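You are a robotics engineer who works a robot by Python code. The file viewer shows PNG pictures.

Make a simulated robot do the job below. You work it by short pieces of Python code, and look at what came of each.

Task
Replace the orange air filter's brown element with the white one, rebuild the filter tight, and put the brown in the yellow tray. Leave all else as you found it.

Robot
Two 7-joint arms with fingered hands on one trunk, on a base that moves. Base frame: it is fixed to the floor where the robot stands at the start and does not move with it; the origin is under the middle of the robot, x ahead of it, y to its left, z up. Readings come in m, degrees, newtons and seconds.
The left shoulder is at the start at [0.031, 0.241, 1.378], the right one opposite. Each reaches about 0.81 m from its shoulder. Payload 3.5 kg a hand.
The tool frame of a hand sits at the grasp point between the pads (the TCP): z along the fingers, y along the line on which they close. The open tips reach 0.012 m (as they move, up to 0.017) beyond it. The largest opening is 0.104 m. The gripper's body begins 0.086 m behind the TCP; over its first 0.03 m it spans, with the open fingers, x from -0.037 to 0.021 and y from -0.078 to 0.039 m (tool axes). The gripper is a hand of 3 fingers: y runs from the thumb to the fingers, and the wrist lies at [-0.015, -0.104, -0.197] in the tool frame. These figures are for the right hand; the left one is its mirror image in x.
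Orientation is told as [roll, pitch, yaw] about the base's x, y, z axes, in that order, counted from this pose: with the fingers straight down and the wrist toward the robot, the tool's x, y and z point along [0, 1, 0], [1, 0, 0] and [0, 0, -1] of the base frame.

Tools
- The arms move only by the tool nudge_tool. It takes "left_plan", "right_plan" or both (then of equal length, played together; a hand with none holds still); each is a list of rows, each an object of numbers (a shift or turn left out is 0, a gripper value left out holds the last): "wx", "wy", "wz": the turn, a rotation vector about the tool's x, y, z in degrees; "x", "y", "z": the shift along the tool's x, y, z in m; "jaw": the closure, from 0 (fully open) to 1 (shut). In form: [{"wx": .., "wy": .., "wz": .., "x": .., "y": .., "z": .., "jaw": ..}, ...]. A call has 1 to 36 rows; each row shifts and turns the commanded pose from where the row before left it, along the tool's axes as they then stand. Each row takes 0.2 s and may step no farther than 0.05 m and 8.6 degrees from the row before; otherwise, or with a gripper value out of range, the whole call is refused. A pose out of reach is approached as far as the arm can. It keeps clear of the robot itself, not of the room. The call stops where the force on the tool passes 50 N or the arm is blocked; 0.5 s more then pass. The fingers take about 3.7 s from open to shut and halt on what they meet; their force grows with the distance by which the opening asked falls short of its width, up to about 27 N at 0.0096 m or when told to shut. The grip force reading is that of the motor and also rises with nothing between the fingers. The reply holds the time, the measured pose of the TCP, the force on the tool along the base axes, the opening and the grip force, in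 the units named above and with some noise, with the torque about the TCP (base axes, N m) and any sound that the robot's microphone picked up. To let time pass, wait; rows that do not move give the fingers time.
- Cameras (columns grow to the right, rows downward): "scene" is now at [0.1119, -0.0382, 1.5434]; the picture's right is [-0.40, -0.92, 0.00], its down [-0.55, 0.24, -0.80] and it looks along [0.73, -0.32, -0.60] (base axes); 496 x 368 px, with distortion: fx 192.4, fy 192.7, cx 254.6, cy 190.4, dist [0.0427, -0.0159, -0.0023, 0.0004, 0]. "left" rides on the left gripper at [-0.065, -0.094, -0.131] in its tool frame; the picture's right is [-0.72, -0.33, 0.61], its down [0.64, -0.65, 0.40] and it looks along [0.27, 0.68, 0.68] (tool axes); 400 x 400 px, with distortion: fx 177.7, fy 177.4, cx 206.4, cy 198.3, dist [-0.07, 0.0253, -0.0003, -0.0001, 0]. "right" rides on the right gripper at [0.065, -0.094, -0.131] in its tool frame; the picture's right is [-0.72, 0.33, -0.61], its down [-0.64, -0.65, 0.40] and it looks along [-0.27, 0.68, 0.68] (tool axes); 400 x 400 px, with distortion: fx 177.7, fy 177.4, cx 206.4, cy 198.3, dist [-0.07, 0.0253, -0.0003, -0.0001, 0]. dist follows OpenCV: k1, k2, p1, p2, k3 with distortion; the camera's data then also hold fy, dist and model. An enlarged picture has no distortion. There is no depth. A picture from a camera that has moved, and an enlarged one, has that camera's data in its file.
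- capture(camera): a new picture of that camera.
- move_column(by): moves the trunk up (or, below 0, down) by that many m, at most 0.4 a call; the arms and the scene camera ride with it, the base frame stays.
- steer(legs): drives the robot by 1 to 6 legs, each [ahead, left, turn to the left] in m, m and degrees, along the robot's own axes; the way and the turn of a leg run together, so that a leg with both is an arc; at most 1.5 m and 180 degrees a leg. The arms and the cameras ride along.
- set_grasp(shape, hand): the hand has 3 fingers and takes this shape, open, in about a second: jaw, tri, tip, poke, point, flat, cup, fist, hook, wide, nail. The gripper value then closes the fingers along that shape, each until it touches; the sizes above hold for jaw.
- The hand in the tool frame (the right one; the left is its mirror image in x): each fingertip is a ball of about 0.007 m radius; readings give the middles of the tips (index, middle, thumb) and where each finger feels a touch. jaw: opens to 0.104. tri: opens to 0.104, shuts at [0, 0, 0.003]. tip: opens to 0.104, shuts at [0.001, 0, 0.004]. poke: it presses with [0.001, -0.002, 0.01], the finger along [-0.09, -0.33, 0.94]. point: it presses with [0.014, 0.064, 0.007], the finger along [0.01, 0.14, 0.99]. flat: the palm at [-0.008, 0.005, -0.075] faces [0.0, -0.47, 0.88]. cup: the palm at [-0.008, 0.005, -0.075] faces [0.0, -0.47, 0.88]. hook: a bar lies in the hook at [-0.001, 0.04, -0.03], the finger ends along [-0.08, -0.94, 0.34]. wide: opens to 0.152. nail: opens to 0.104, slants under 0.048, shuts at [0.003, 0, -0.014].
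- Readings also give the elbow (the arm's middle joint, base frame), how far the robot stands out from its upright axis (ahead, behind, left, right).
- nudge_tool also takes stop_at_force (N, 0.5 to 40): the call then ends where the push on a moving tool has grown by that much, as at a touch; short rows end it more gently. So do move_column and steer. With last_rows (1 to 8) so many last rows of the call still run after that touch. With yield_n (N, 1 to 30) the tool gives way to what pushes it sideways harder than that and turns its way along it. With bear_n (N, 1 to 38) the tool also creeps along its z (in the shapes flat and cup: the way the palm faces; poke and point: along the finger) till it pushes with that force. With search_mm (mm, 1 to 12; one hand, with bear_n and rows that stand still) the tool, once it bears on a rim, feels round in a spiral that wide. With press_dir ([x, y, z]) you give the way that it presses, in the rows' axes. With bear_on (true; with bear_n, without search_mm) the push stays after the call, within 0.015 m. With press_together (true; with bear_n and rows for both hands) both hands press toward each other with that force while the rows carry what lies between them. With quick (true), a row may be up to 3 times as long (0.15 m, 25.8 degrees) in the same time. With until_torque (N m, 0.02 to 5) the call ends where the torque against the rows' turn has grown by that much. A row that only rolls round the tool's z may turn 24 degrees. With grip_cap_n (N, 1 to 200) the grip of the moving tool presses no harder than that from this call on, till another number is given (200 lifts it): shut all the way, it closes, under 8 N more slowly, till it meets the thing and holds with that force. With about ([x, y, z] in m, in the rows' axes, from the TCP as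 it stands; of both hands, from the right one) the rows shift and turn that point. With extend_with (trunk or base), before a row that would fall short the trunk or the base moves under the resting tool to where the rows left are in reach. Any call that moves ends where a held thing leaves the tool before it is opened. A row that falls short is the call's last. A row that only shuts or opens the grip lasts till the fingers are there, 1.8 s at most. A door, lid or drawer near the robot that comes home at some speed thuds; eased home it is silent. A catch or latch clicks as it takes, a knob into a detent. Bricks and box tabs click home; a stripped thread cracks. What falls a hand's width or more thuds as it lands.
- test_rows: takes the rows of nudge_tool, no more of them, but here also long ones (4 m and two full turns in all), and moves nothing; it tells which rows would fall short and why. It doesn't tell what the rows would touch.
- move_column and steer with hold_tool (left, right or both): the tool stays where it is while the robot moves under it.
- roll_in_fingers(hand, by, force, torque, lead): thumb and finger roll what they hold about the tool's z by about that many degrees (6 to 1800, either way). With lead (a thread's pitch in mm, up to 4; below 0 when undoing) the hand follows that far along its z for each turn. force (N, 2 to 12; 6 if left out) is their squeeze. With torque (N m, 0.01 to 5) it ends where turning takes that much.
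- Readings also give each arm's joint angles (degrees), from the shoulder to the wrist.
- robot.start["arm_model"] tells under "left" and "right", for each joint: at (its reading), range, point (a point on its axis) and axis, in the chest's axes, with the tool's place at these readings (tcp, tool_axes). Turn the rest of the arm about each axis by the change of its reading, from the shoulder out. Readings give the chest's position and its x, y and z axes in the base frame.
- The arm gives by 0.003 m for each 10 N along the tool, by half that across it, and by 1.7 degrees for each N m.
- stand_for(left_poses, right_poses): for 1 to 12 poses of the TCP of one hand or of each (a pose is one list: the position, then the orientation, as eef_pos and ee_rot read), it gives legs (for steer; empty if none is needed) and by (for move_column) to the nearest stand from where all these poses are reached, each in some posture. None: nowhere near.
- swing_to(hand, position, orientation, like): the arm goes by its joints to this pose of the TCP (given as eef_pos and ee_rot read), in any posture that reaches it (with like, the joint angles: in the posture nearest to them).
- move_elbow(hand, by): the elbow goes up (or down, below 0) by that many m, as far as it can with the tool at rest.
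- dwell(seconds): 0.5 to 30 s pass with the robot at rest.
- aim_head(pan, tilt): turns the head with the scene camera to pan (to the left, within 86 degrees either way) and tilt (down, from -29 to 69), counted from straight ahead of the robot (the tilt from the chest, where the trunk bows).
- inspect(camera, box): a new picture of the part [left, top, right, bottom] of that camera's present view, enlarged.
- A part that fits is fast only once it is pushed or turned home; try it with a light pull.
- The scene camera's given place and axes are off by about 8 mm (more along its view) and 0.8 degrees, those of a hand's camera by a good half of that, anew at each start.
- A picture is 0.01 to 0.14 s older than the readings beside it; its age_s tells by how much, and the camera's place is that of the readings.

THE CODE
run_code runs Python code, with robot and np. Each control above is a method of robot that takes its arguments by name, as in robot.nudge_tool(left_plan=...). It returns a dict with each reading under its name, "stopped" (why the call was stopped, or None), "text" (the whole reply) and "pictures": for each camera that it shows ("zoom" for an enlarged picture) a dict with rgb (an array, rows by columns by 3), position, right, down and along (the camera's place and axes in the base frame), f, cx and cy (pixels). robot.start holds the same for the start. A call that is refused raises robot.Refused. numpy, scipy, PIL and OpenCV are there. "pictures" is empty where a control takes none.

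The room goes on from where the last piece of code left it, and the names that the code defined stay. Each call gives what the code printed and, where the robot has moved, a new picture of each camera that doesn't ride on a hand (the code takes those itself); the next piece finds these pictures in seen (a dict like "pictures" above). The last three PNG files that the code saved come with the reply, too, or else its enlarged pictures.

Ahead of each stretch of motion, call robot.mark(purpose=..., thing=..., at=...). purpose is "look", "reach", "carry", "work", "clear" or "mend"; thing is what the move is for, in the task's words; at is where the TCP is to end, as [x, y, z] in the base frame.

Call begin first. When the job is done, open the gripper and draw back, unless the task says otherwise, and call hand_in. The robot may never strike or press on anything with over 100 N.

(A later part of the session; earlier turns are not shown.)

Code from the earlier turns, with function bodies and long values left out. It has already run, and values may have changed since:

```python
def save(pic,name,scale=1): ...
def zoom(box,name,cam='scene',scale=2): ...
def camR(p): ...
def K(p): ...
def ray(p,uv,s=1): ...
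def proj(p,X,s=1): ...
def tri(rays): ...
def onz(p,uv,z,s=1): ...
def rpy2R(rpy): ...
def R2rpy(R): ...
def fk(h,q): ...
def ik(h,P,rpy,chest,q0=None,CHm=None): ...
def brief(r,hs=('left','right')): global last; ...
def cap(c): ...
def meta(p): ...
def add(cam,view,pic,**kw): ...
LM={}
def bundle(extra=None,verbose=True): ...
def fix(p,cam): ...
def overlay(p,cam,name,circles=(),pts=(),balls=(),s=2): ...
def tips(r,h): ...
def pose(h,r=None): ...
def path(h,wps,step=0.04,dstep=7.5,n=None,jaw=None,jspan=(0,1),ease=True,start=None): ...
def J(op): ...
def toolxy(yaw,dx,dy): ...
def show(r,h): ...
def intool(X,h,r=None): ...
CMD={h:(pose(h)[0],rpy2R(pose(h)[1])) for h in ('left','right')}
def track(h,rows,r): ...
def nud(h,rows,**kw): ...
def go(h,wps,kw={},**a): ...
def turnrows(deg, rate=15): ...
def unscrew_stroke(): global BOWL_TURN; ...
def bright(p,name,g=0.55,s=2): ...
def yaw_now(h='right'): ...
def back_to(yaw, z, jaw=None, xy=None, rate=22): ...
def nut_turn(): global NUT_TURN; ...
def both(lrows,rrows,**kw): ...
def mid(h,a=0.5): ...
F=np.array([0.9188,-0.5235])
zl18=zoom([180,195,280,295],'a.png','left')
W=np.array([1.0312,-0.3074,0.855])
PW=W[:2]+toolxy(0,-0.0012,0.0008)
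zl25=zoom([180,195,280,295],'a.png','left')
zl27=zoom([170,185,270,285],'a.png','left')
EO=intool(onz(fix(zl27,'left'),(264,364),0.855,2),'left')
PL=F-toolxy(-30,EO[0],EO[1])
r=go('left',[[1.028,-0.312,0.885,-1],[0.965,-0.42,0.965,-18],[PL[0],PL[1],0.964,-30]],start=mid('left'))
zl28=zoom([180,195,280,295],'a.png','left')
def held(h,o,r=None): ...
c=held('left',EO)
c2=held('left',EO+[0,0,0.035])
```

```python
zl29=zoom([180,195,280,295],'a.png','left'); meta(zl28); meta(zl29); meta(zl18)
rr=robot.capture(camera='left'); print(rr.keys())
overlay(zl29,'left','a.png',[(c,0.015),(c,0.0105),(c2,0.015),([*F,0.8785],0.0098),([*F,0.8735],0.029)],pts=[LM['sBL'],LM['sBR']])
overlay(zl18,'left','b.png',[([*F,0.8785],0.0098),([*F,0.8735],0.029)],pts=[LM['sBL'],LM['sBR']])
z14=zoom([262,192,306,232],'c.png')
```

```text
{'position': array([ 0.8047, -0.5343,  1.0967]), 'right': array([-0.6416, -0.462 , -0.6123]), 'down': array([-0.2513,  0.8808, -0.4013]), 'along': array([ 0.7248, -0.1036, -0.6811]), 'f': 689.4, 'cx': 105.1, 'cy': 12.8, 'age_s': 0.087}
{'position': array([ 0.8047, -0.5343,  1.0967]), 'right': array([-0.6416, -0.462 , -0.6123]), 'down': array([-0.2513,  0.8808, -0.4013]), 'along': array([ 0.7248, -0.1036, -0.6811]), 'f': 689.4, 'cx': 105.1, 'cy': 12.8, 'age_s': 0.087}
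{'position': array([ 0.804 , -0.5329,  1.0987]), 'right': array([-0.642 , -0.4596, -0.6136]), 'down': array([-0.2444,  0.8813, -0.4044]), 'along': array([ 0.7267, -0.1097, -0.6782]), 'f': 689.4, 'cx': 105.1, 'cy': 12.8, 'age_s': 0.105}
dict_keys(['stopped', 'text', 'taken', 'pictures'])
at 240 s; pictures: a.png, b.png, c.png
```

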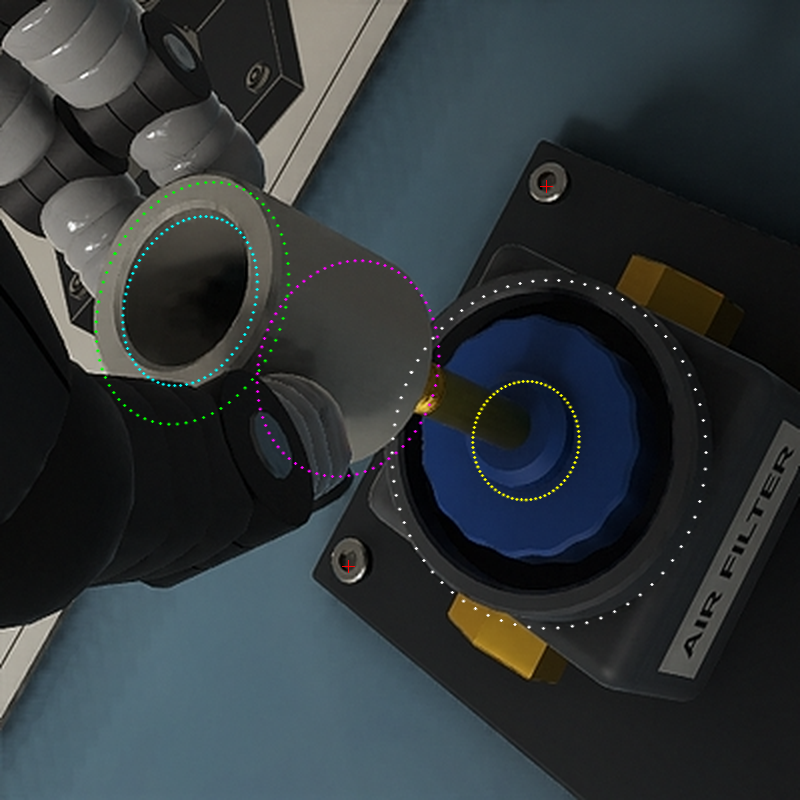

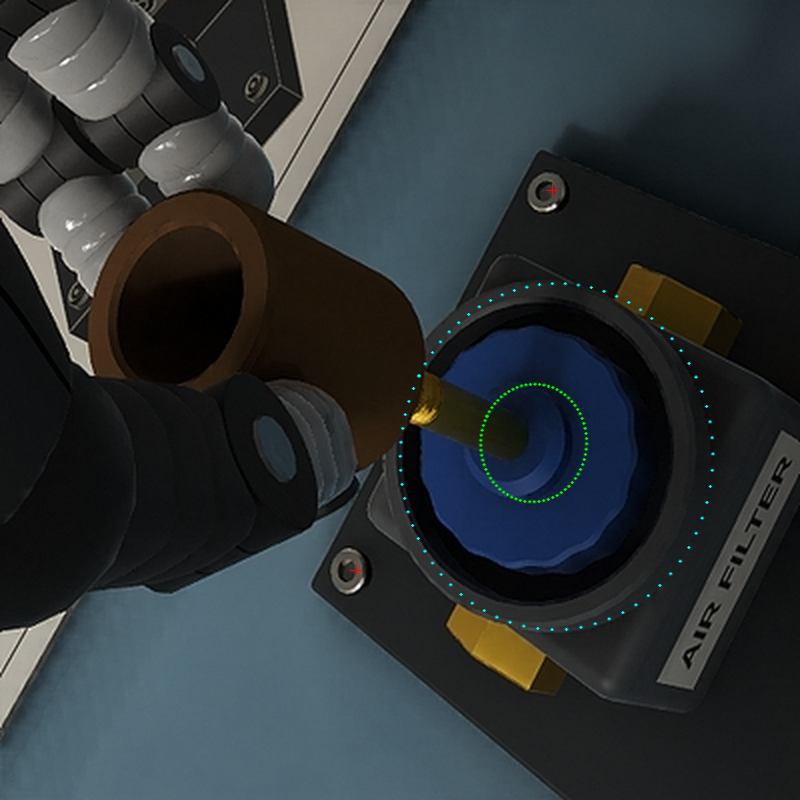

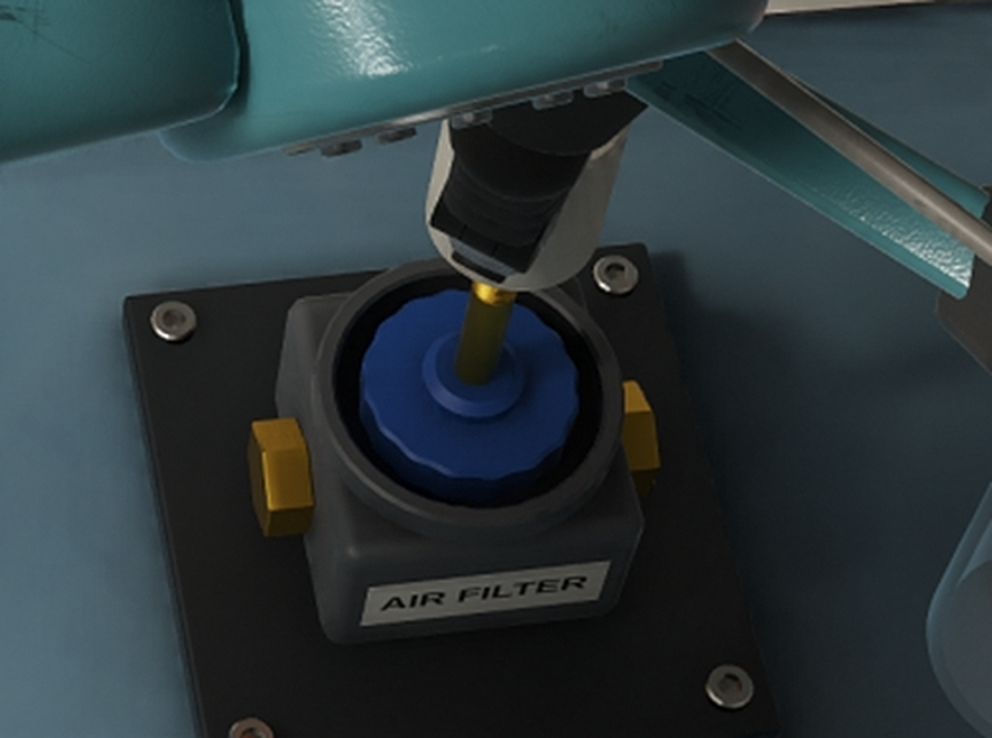

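```python
PL=np.array([0.9182,-0.5226])
r=go('left',[[PL[0],PL[1],0.950,-30],[PL[0],PL[1],0.917,-30]],start=mid('left'),step=0.012)
zl30=zoom([170,185,270,285],'b.png','left')
p,e=pose('left')
r=go('left',[[PL[0],PL[1],p[2]-0.002,-30],[PL[0],PL[1],0.902,-30]],step=0.0015,ease=False,start=(np.r_[mid('left')[0][:2],p[2]],mid('left')[1]),kw=dict(stop_at_force=3.5)); show(r,'left')
zl31=zoom([170,185,270,285],'a.png','left'); z15=zoom([262,192,306,232],'c.png')
```

```text
t 241.5 stopped: None
  left pos [0.9197, -0.5213, 0.9156] rot [-0.1, 0.2, -30.2] F [-0.8, 0.0, 0.2] T [0.03, 0.0, 0.0] open 0.0222 grip 7.6
   meas-sum [ 0.0011  0.001  -0.0013] [-0.1  0.3  0. ]
t 243.9 stopped: stopped in row 10 (left hand): the force on the tool changed by as much as was asked; the commanded pose now lies on the row's line, as far along as the tool got
  left pos [0.9197, -0.5228, 0.9071] rot [0.1, -0.2, -30.0] F [-0.1, 0.1, 1.2] T [0.04, -0.06, 0.01] open 0.0225 grip 8.0
   meas-sum [0. 0. 0.] [-0. -0. -0.]
left_fingertips: [[-0.0062, 0.0186, 0.004], [0.0109, 0.0166, 0.0039], [-0.0002, -0.0199, 0.0028]]
left_touch: [[-0.0035, 0.0149, 0.005], [0.0079, 0.0118, 0.0048], [0.0001, -0.014, 0.0025]]
left_joint angles: [57.4, -7.7, -89.8, 69.5, 23.1, -61.0, 60.4]
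left joints allow a turn about the tool's z of: [70.0, -30.0]
stopped in row 10 (left hand): the force on the tool changed by as much as was asked; the commanded pose now lies on the row's line, as far along as the tool got
at 244 s; pictures: scene, b.png, a.png, c.png
```

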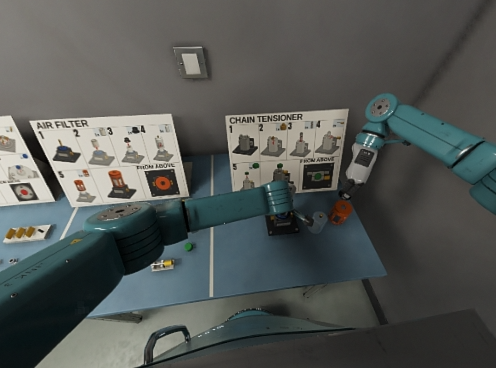

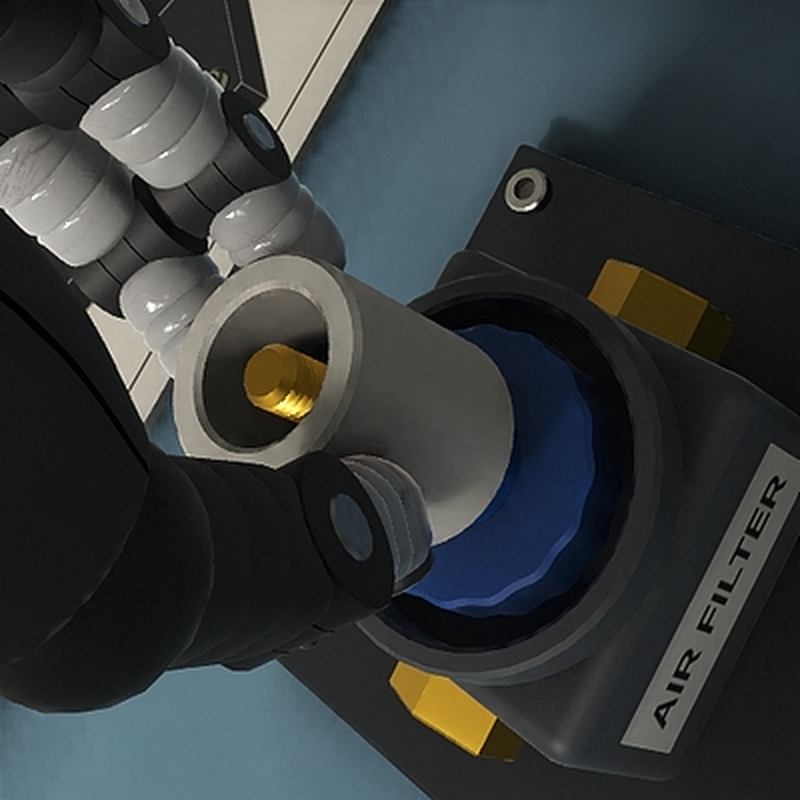

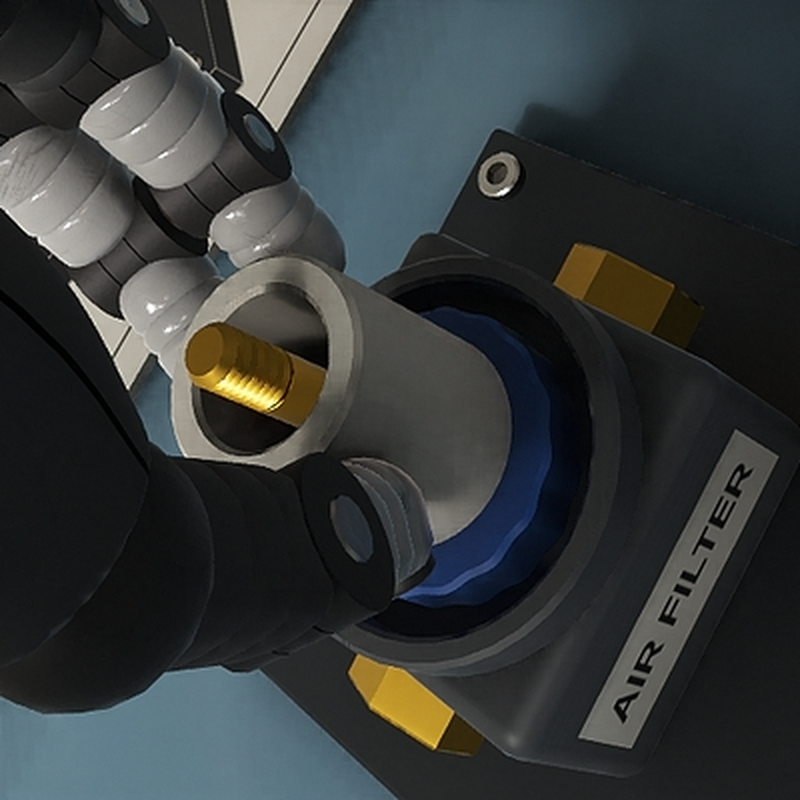

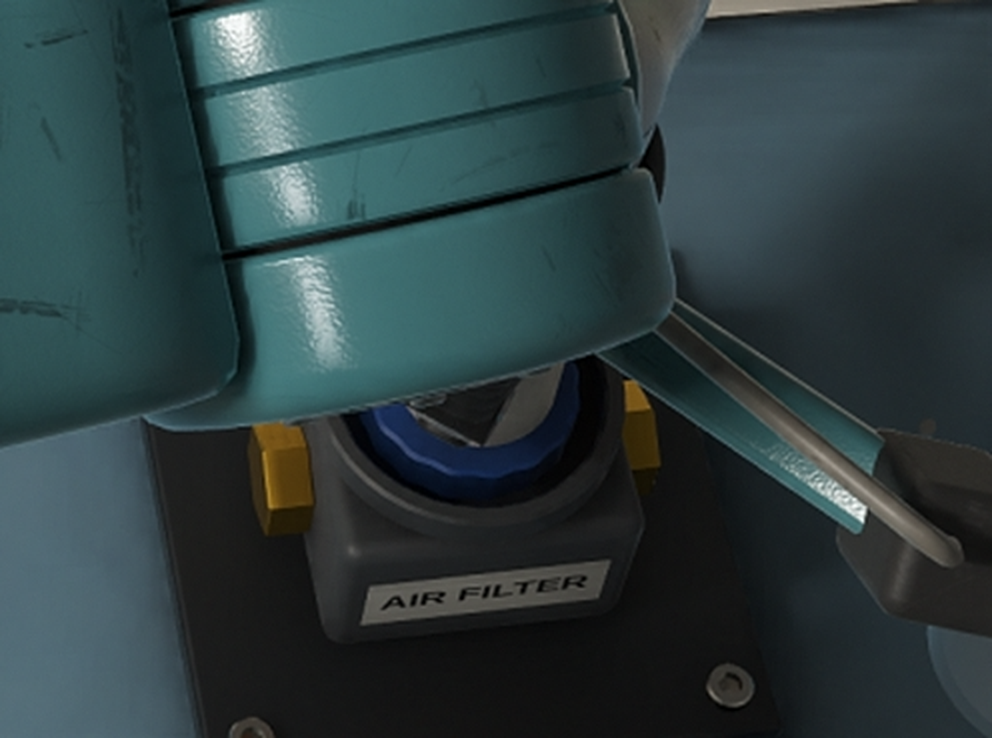

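```python
robot.mark(purpose='clear',thing="white element",at=[0.86,-0.29,0.93])
r=nud('left',[{'jaw':J(0.048)}])
zl32=zoom([170,185,270,285],'c.png','left')
CMD['right']=(pose('right')[0],rpy2R(pose('right')[1]))
PN=F-toolxy(150,0.0,-0.0005)
robot.mark(purpose='carry',thing="air filter's black nut",at=[PN[0],PN[1],0.938])
r=both(path('left',[[0.919,-0.5215,0.946,-30],[0.90,-0.44,0.962,-33],[0.86,-0.29,0.93,-40]],step=0.04),[{'x':0.0}]*4+path('right',[[PN[0]-0.003,PN[1]-0.03,0.975,148],[PN[0],PN[1],0.955,150]],step=0.03))
save(cap('left'),'b.png',2); zr22=zoom([130,185,245,300],'a.png','right'); bright(zr22,'a.png')
```

```text
t 245.3 stopped: None
  left pos [0.9196, -0.5241, 0.9062] rot [0.1, -0.1, -30.0] F [0.4, 0.2, -1.0] T [0.0, 0.0, 0.01] open 0.0459 grip 0.2
   meas-sum [-0.0001 -0.0013 -0.0009] [-0.   0.1 -0. ]
t 248.1 stopped: None
  left pos [0.8582, -0.2915, 0.9299] rot [-0.2, -0.1, -39.7] F [1.3, -0.5, -0.6] T [0.01, 0.05, -0.02] open 0.0463 grip 0.1
  right pos [0.9181, -0.5229, 0.9547] rot [0.1, 0.0, 149.6] F [-0.2, 0.6, -0.3] T [-0.04, 0.01, -0.01] open 0.0196 grip 10.0
   meas-sum [-0.0019 -0.0028 -0.0007] [-0.2 -0.   0.3]
   meas-sum [-0.0003  0.0003 -0.0003] [ 0.1  0.  -0.4]
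at 248 s; pictures: scene, c.png, b.png, a.png
```

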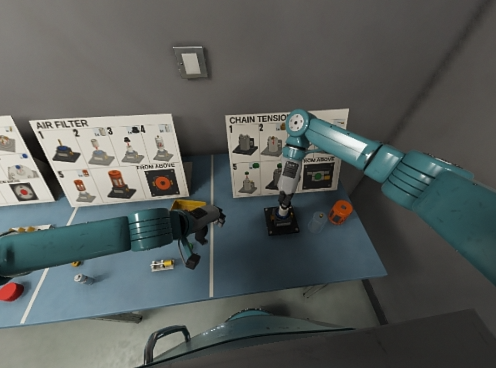

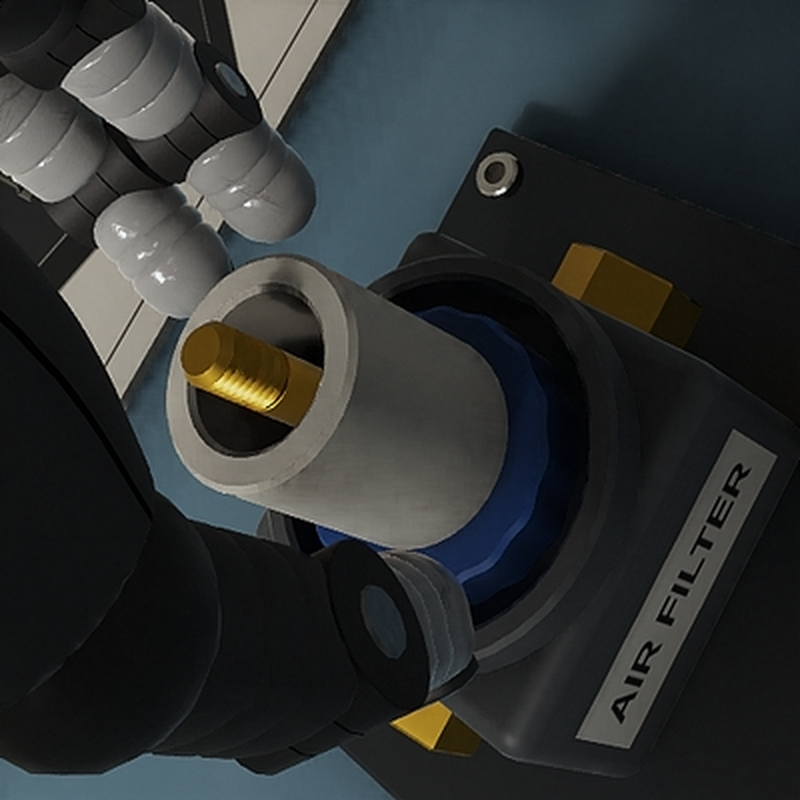

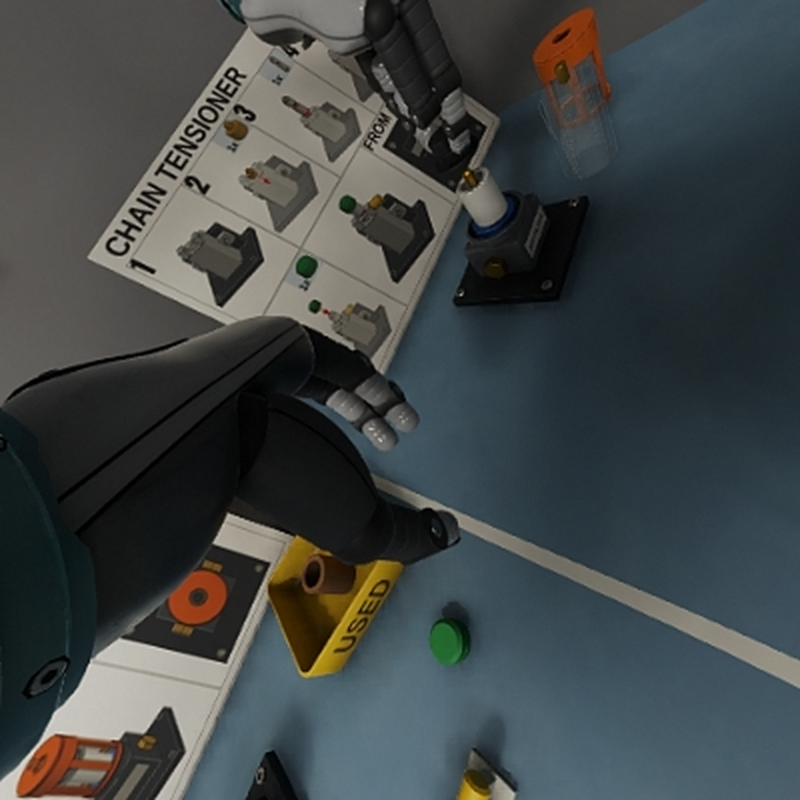

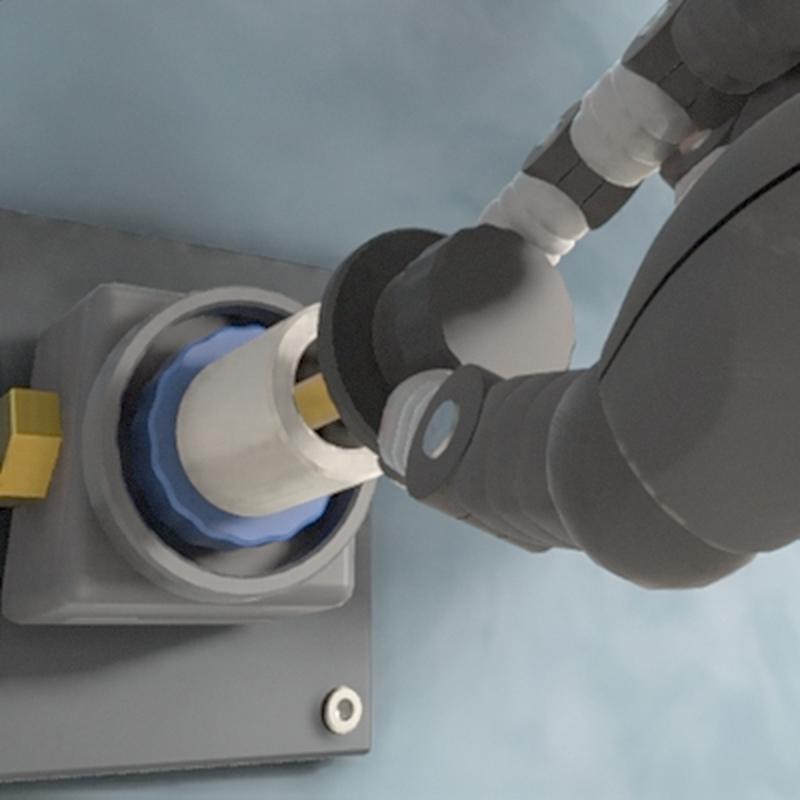

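```python
def gam(p,g=0.55):
    q=dict(p); q['rgb']=(255*(np.asarray(p['rgb'])/255.)**g); return q
zl33=zoom([198,52,268,122],'a.png','left'); z16=zoom([262,186,306,226],'b.png')
def nutcirc():
    return [(held('right',[0,-0.0005,-0.0024]),0.013),(held('right',[0,-0.0005,0.0160]),0.019),(held('right',[0,-0.0005,0.0195]),0.019),([*F,0.9135],0.015),([*F,0.922],0.003),([*F,0.8735],0.029)]
overlay(gam(zl33),'left','a.png',nutcirc()); overlay(gam(z16),'scene','b.png',nutcirc()); overlay(gam(zr22),'right','c.png',nutcirc())
```

```text
at 248 s; pictures: a.png, b.png, c.png
```

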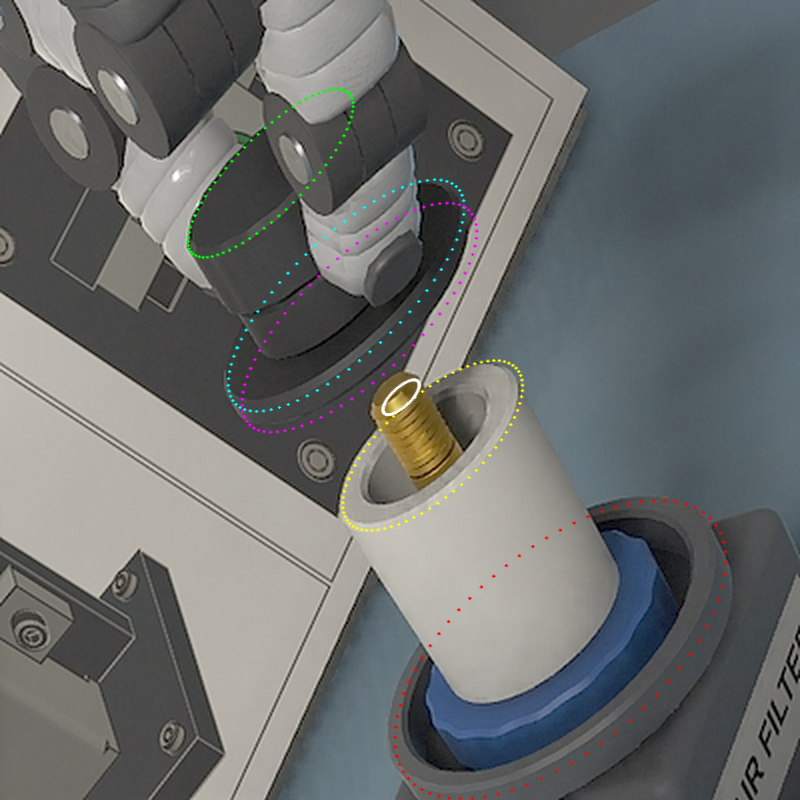

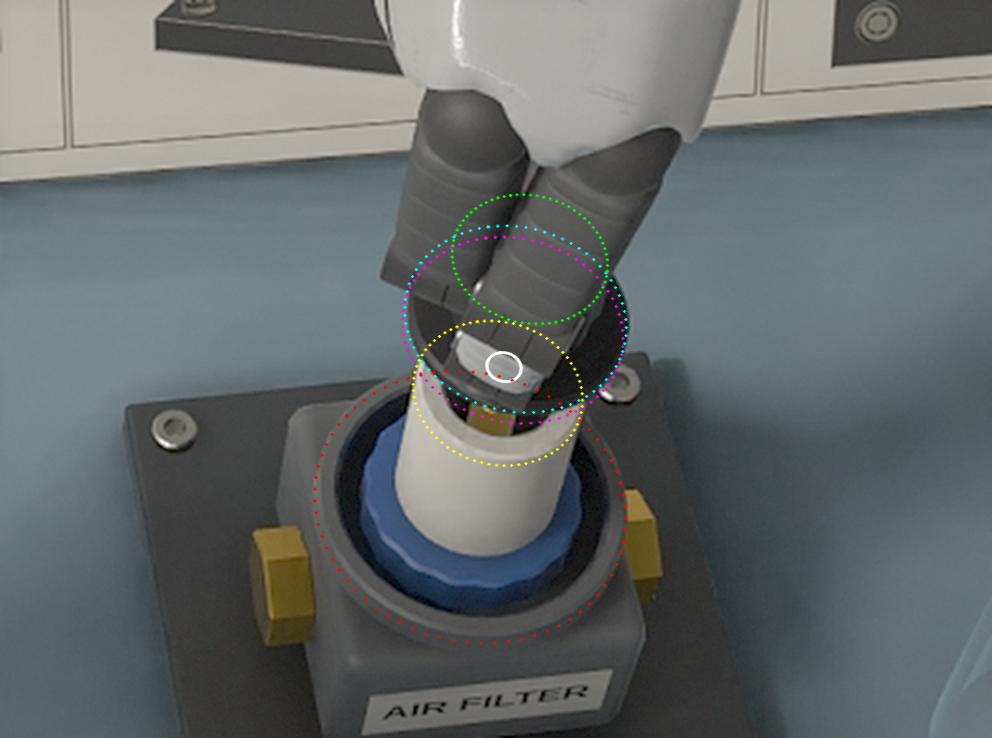

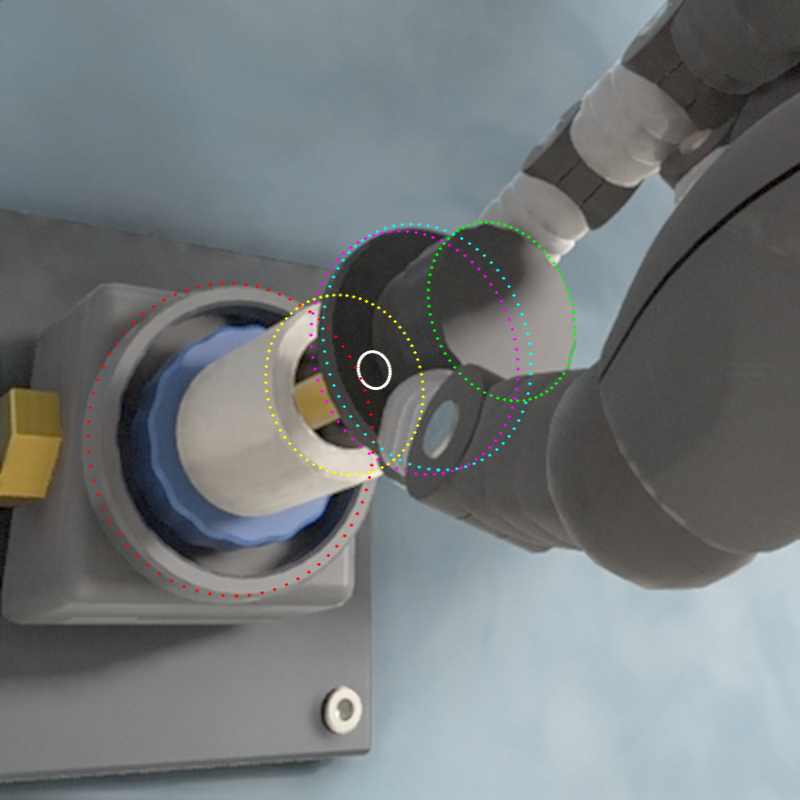

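```python
r=nud('right',[{'z':0.004},{'z':0.004}]+[{'z':0.0015}]*10,stop_at_force=2.2); show(r,'right')
zl34=zoom([198,52,268,122],'a.png','left'); z17=zoom([262,186,306,226],'b.png'); zr23=zoom([155,185,245,275],'c.png','right')
def seatcirc(dz): return [([*F,0.9357+dz],0.013),([*F,0.9175+dz],0.019),([*F,0.9135+dz],0.0185),([*F,0.8785],0.015),([*F,0.8735],0.029)]
overlay(gam(zl34),'left','a.png',seatcirc(0.004)); overlay(gam(z17),'scene','b.png',seatcirc(0.004)); overlay(gam(zr23),'right','c.png',seatcirc(0.004))
```

```text
t 250.5 stopped: stopped in row 10 (right hand): the force on the tool changed by as much as was asked; the commanded pose now lies on the row's line, as far along as the tool got
  right pos [0.9189, -0.5236, 0.9364] rot [0.1, 0.0, 149.5] F [0.8, -0.2, -1.1] T [-0.03, -0.01, 0.01] open 0.0198 grip 10.2
   meas-sum [0. 0. 0.] [0. 0. 0.]
right_fingertips: [[0.0003, 0.0169, 0.004], [-0.0083, -0.0016, -0.0578], [-0.0006, -0.0178, 0.0023]]
right_touch: [[-0.0005, 0.0128, 0.0041], -, [0.0, -0.0133, 0.0034]]
right_joint angles: [61.0, 21.6, -66.7, 59.2, 92.6, -100.2, -115.8]
right joints allow a turn about the tool's z of: [220.0, -70.0]
stopped in row 10 (right hand): the force on the tool changed by as much as was asked; the commanded pose now lies on the row's line, as far along as the tool got
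at 251 s; pictures: scene, a.png, b.png, c.png
```

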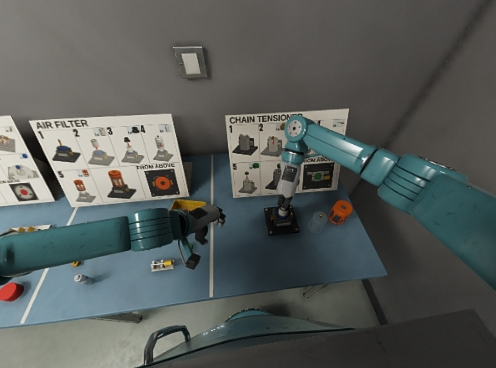

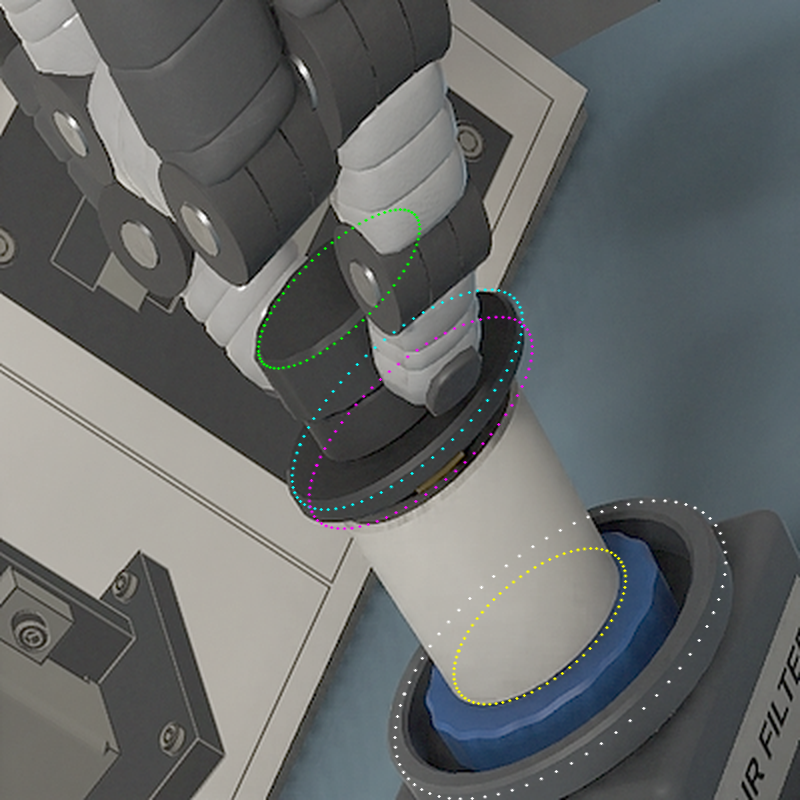

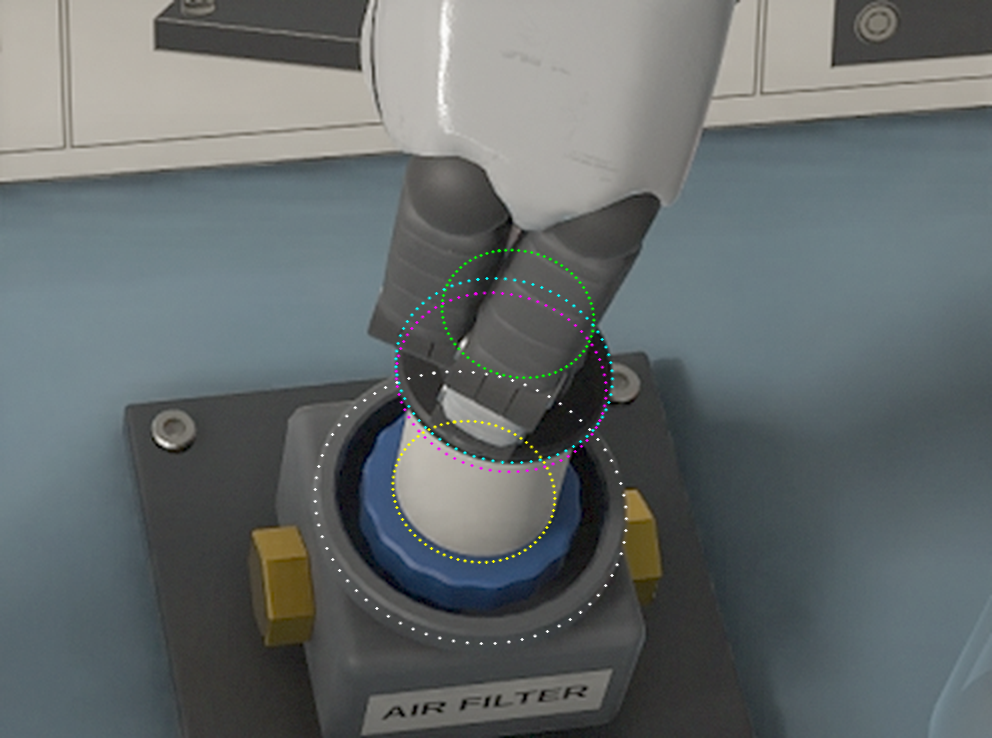

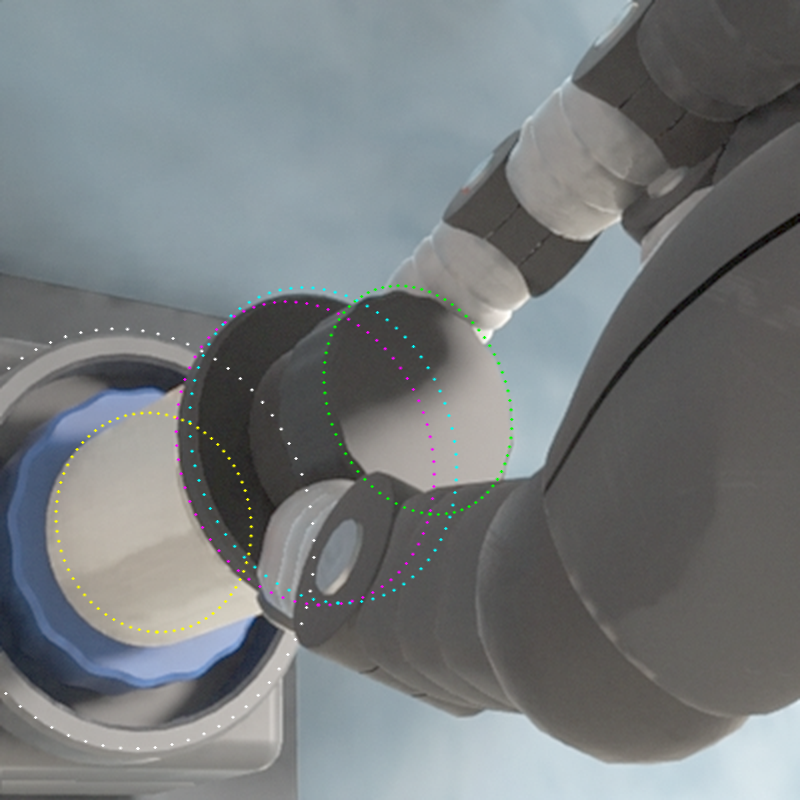

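```python
robot.mark(purpose='work',thing="air filter's black nut",at=[F[0],F[1],0.933])
NT=0
def screw_turn(deg,rate,tq,bear=2.0,about=None):
    y0=yaw_now(); z0=pose('right')[0][2]
    kw=dict(bear_n=bear,until_torque=tq)
    if about is not None: kw['about']=about
    r=nud('right',turnrows(-deg,rate),**kw)
    d=y0-yaw_now(); print('turned',d,'dz',pose('right')[0][2]-z0); return r,d
r,d=screw_turn(185,14,0.13); NT+=d; show(r,'right')
zl35=zoom([198,52,268,122],'a.png','left'); zr24=zoom([155,185,245,275],'c.png','right')
overlay(gam(zl35),'left','a.png',seatcirc(0.004)); overlay(gam(zr24),'right','c.png',seatcirc(0.004))
```

```text
t 254.0 stopped: None
  right pos [0.9181, -0.5235, 0.936] rot [0.2, -0.1, -35.3] F [-0.3, 0.2, 1.5] T [-0.02, 0.02, 0.02] open 0.02 grip 9.8
   meas-sum [-0.0008  0.0001 -0.0004] [ 0.3 -0.1  0.2]
turned 184.8 dz -0.00039999999999995595
right_fingertips: [[0.0003, 0.0169, 0.004], [-0.0083, -0.0016, -0.0578], [-0.0006, -0.0185, 0.0026]]
right_touch: [[0.0007, 0.0131, 0.0045], -, [0.0, -0.0139, 0.0035]]
right_joint angles: [22.5, 16.6, -42.9, 109.8, -11.0, -103.7, 72.7]
right joints allow a turn about the tool's z of: [30.0, -260.0]
at 254 s; pictures: scene, a.png, c.png
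```

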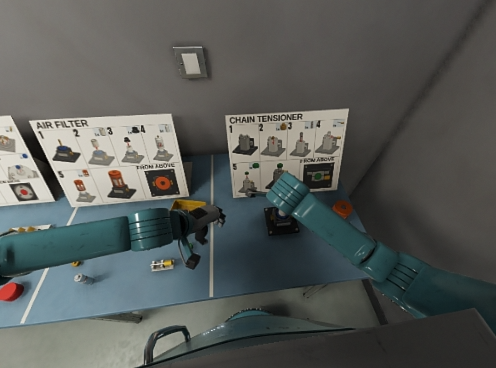

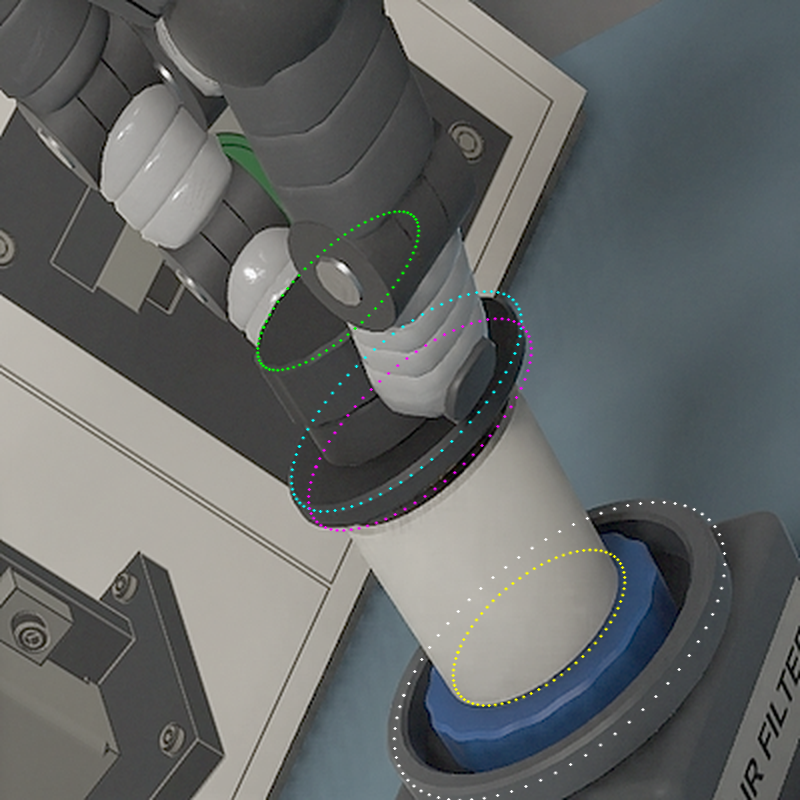

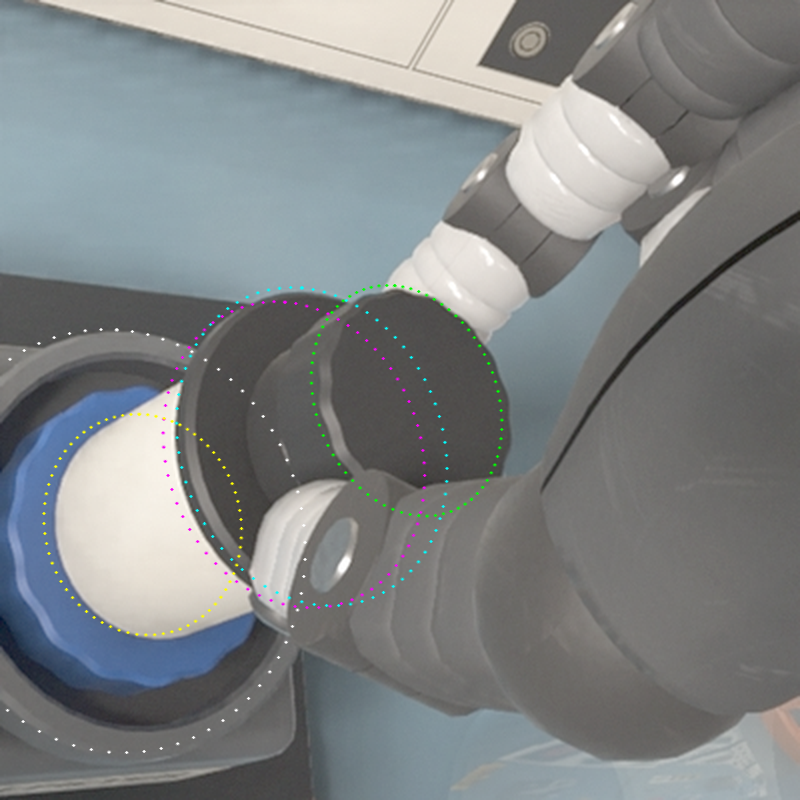

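```python
def regrip(op,yaw,z,off=(0,-0.0005),about=None,gain=0.6):
    nud('right',[{'jaw':J(op)}])
    rows=back_to(yaw,z)
    kw={} if about is None else dict(about=about)
    nud('right',rows,**kw)
    d=intool([*F,z],'right')-np.r_[off,0]; print('  err',d)
    row={'jaw':1.0}
    if np.abs(d).max()>0.0013:
        return nud('right',[dict(zip('xyz',map(float,d*gain)),jaw=1.0),{'jaw':1.0}]+[{'x':0.0}]*3)
    return nud('right',[row])
for i in range(3):
    r=regrip(0.036,150,0.9372-NT/360*0.001)
    if r['right_grip_force']<6: print('weak grip'); break
    r,d=screw_turn(185,16,0.13); NT+=d; print('NT',NT)
    if r['stopped']: break
zl35=zoom([198,52,268,122],'a.png','left'); zr24=zoom([155,185,245,275],'c.png','right')
overlay(gam(zl35),'left','a.png',seatcirc(0.004-NT/360*0.001)); bright(zr24,'c.png')
```

```text
t 255.5 stopped: None
  right pos [0.9177, -0.524, 0.9357] rot [0.0, -0.1, -35.2] F [0.4, -0.2, -0.1] T [-0.01, -0.02, 0.01] open 0.0357 grip 0.1
   meas-sum [-0.0012 -0.0004 -0.0007] [ 0.1 -0.1  0.3]
t 258.1 stopped: None
  right pos [0.9184, -0.5227, 0.9366] rot [-0.1, -0.1, 150.0] F [0.4, -0.4, 0.3] T [0.02, 0.02, 0.04] open 0.0357 grip 0.1
   meas-sum [-0.0005  0.0009 -0.0008] [-0.2 -0.1  0.3]
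  err [ 0.0005 -0.0002 -0.0001]
t 259.7 stopped: None
  right pos [0.9183, -0.5227, 0.9363] rot [0.0, -0.1, 150.1] F [-0.5, 1.1, 1.0] T [0.0, -0.02, 0.01] open 0.0214 grip 9.7
   meas-sum [-0.0006  0.0009 -0.0011] [-0.1 -0.1  0.4]
t 262.7 stopped: None
  right pos [0.9187, -0.5239, 0.9347] rot [0.1, 0.0, -35.0] F [-0.5, 1.2, 2.1] T [0.04, 0.07, -0.01] open 0.0205 grip 9.9
   meas-sum [-0.0002 -0.0003 -0.0027] [0.2 0.  0.3]
turned 185.1 dz -0.0016000000000000458
NT 369.9
t 264.2 stopped: None
  right pos [0.919, -0.524, 0.9339] rot [-0.1, 0.0, -35.0] F [0.3, 0.1, -0.1] T [-0.03, 0.01, 0.02] open 0.0354 grip 0.1
   meas-sum [ 0.0001 -0.0004 -0.0035] [-0.   0.   0.3]
t 267.0 stopped: None
  right pos [0.918, -0.524, 0.9369] rot [0.1, 0.2, 150.0] F [0.2, -0.6, -0.5] T [0.02, 0.0, -0.03] open 0.0359 grip 0.1
   meas-sum [-0.0009 -0.0004 -0.0028] [0.  0.2 0.3]
  err [-0.0008  0.0001  0.0007]
t 268.6 stopped: None
  right pos [0.918, -0.5235, 0.9366] rot [0.1, 0.1, 150.0] F [-0.4, 1.0, -0.8] T [0.01, 0.04, -0.02] open 0.0213 grip 9.8
   meas-sum [-0.0009  0.0001 -0.0031] [0.  0.1 0.3]
t 271.6 stopped: None
  right pos [0.9183, -0.5232, 0.936] rot [0.0, 0.1, -35.1] F [-0.8, 1.3, 1.4] T [0.01, 0.05, 0.01] open 0.0214 grip 9.5
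   meas-sum [-0.0006  0.0004 -0.0037] [0.1 0.1 0.2]
turned 185.1 dz -0.0005999999999999339
NT 555.0
t 272.9 stopped: None
  right pos [0.9184, -0.5245, 0.9342] rot [-0.2, 0.1, -35.0] F [0.0, 0.0, 0.2] T [0.01, -0.02, 0.02] open 0.0357 grip 0.1
   meas-sum [-0.0005 -0.0009 -0.0055] [-0.1  0.1  0.3]
t 275.5 stopped: None
  right pos [0.9187, -0.524, 0.9356] rot [0.0, -0.3, 150.1] F [0.8, 0.8, 0.1] T [0.02, 0.03, -0.02] open 0.036 grip 0.0
   meas-sum [-0.0002 -0.0004 -0.0055] [-0.1 -0.3  0.4]
  err [-0.0005  0.0007 -0.0001]
t 277.0 stopped: None
  right pos [0.9188, -0.5241, 0.9356] rot [0.1, -0.2, 150.0] F [0.2, 0.4, -1.4] T [0.0, 0.0, -0.05] open 0.0198 grip 10.0
   meas-sum [-0.0001 -0.0005 -0.0055] [ 0.  -0.2  0.3]
t 280.0 stopped: None
  right pos [0.917, -0.5235, 0.9338] rot [0.2, 0.0, -35.2] F [-0.5, 1.0, 2.3] T [0.04, 0.04, 0.01] open 0.0221 grip 10.0
   meas-sum [-0.0019  0.0001 -0.0073] [0.3 0.  0.1]
turned 185.2 dz -0.0018000000000000238
NT 740.2
at 280 s; pictures: scene, a.png, c.png
```

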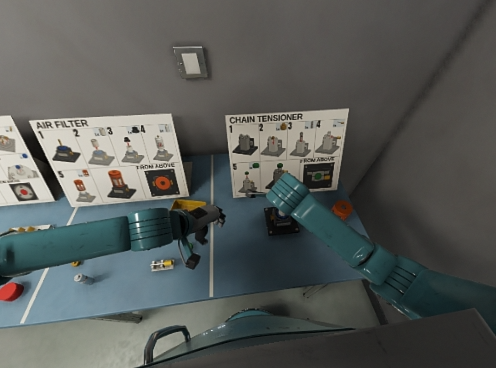

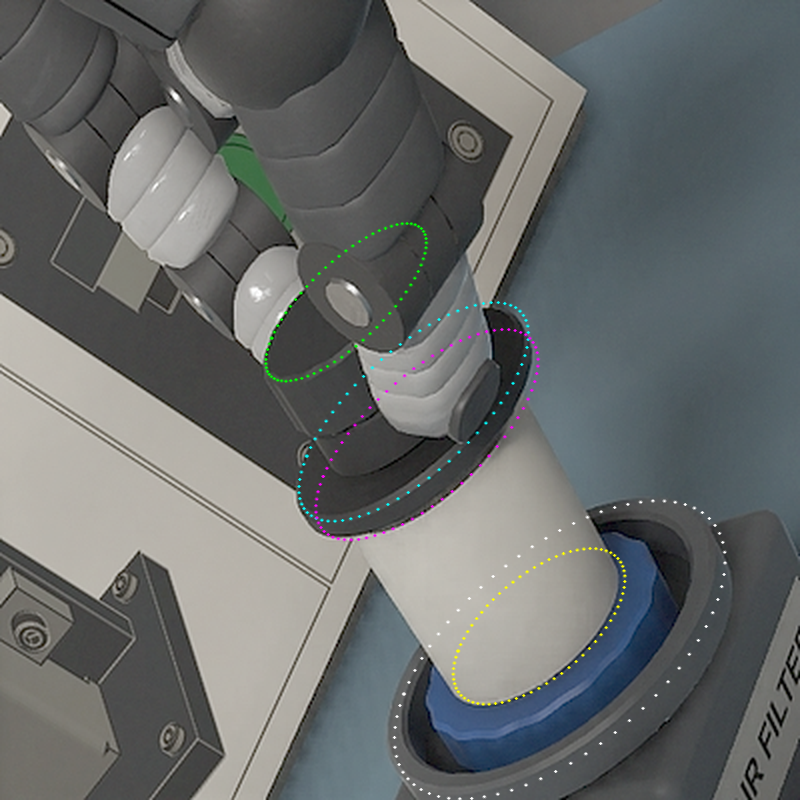

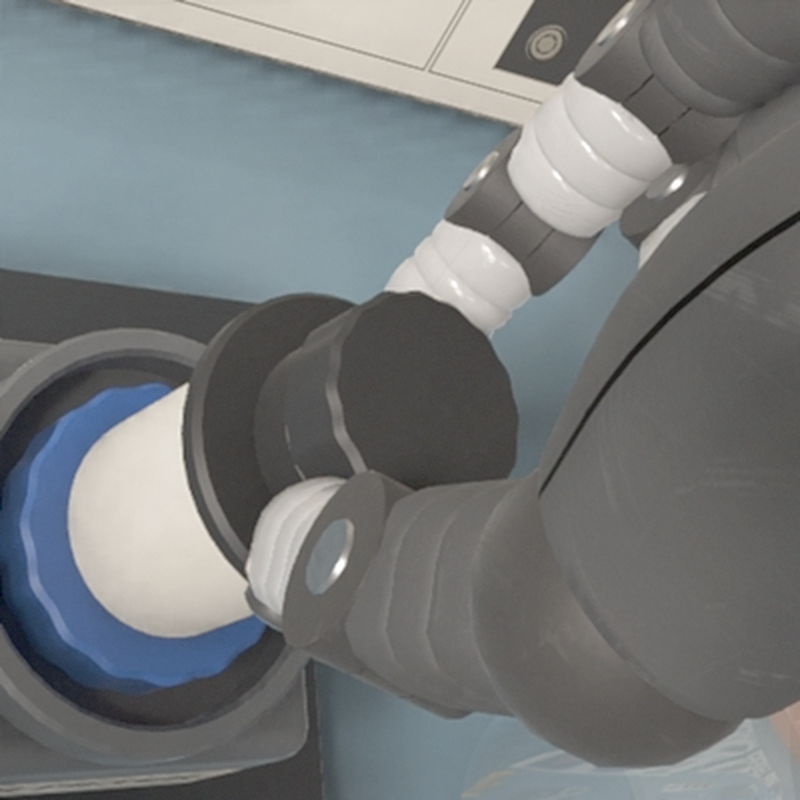

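```python
for i in range(4):
    r=regrip(0.036,150,0.9375-NT/360*0.001)
    if r['right_grip_force']<6: print('weak grip'); break
    r,d=screw_turn(185,16 if NT<1000 else 10,0.12); NT+=d; print('NT',NT)
    if r['stopped'] or r['right_ft_torque'][2]>0.09: break
show(r,'right')
zl36=zoom([198,52,268,122],'a.png','left'); zr25=zoom([155,185,245,275],'c.png','right'); z18=zoom([262,186,306,226],'b.png'); bright(z18,'b.png')
overlay(gam(zl36),'left','a.png',seatcirc(0.0)); bright(zr25,'c.png')
```

```text
t 281.5 stopped: None
  right pos [0.9184, -0.523, 0.9323] rot [0.0, -0.1, -34.9] F [-0.2, 0.6, -0.3] T [0.0, 0.0, 0.02] open 0.0359 grip 0.0
   meas-sum [-0.0005  0.0006 -0.0088] [ 0.1 -0.1  0.4]
t 284.2 stopped: None
  right pos [0.9181, -0.523, 0.9348] rot [-0.1, -0.2, 149.9] F [0.3, 0.0, 0.7] T [0.02, -0.01, 0.03] open 0.0368 grip 0.1
   meas-sum [-0.0008  0.0006 -0.0095] [-0.2 -0.2  0.3]
  err [ 0.0001 -0.0004 -0.0006]
t 285.8 stopped: None
  right pos [0.9181, -0.5228, 0.9348] rot [0.0, -0.1, 149.7] F [-1.3, -0.3, -0.4] T [-0.03, 0.03, -0.01] open 0.0221 grip 4.4
   meas-sum [-0.0008  0.0008 -0.0095] [-0.1 -0.1  0.1]
weak grip
right_mean force: [-0.28, 0.22, 0.14]
right_fingertips: [[-0.0001, 0.0182, 0.0035], [-0.0088, -0.0041, -0.0531], [-0.0001, -0.0189, 0.0035]]
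right_touch: [[-0.0002, 0.0132, 0.0036], -, [-0.001, -0.0129, 0.0032]]
right_joint angles: [60.3, 21.3, -65.4, 58.9, 91.5, -100.7, -116.2]
right joints allow a turn about the tool's z of: [220.0, -70.0]
at 286 s; pictures: scene, b.png, a.png, c.png
```

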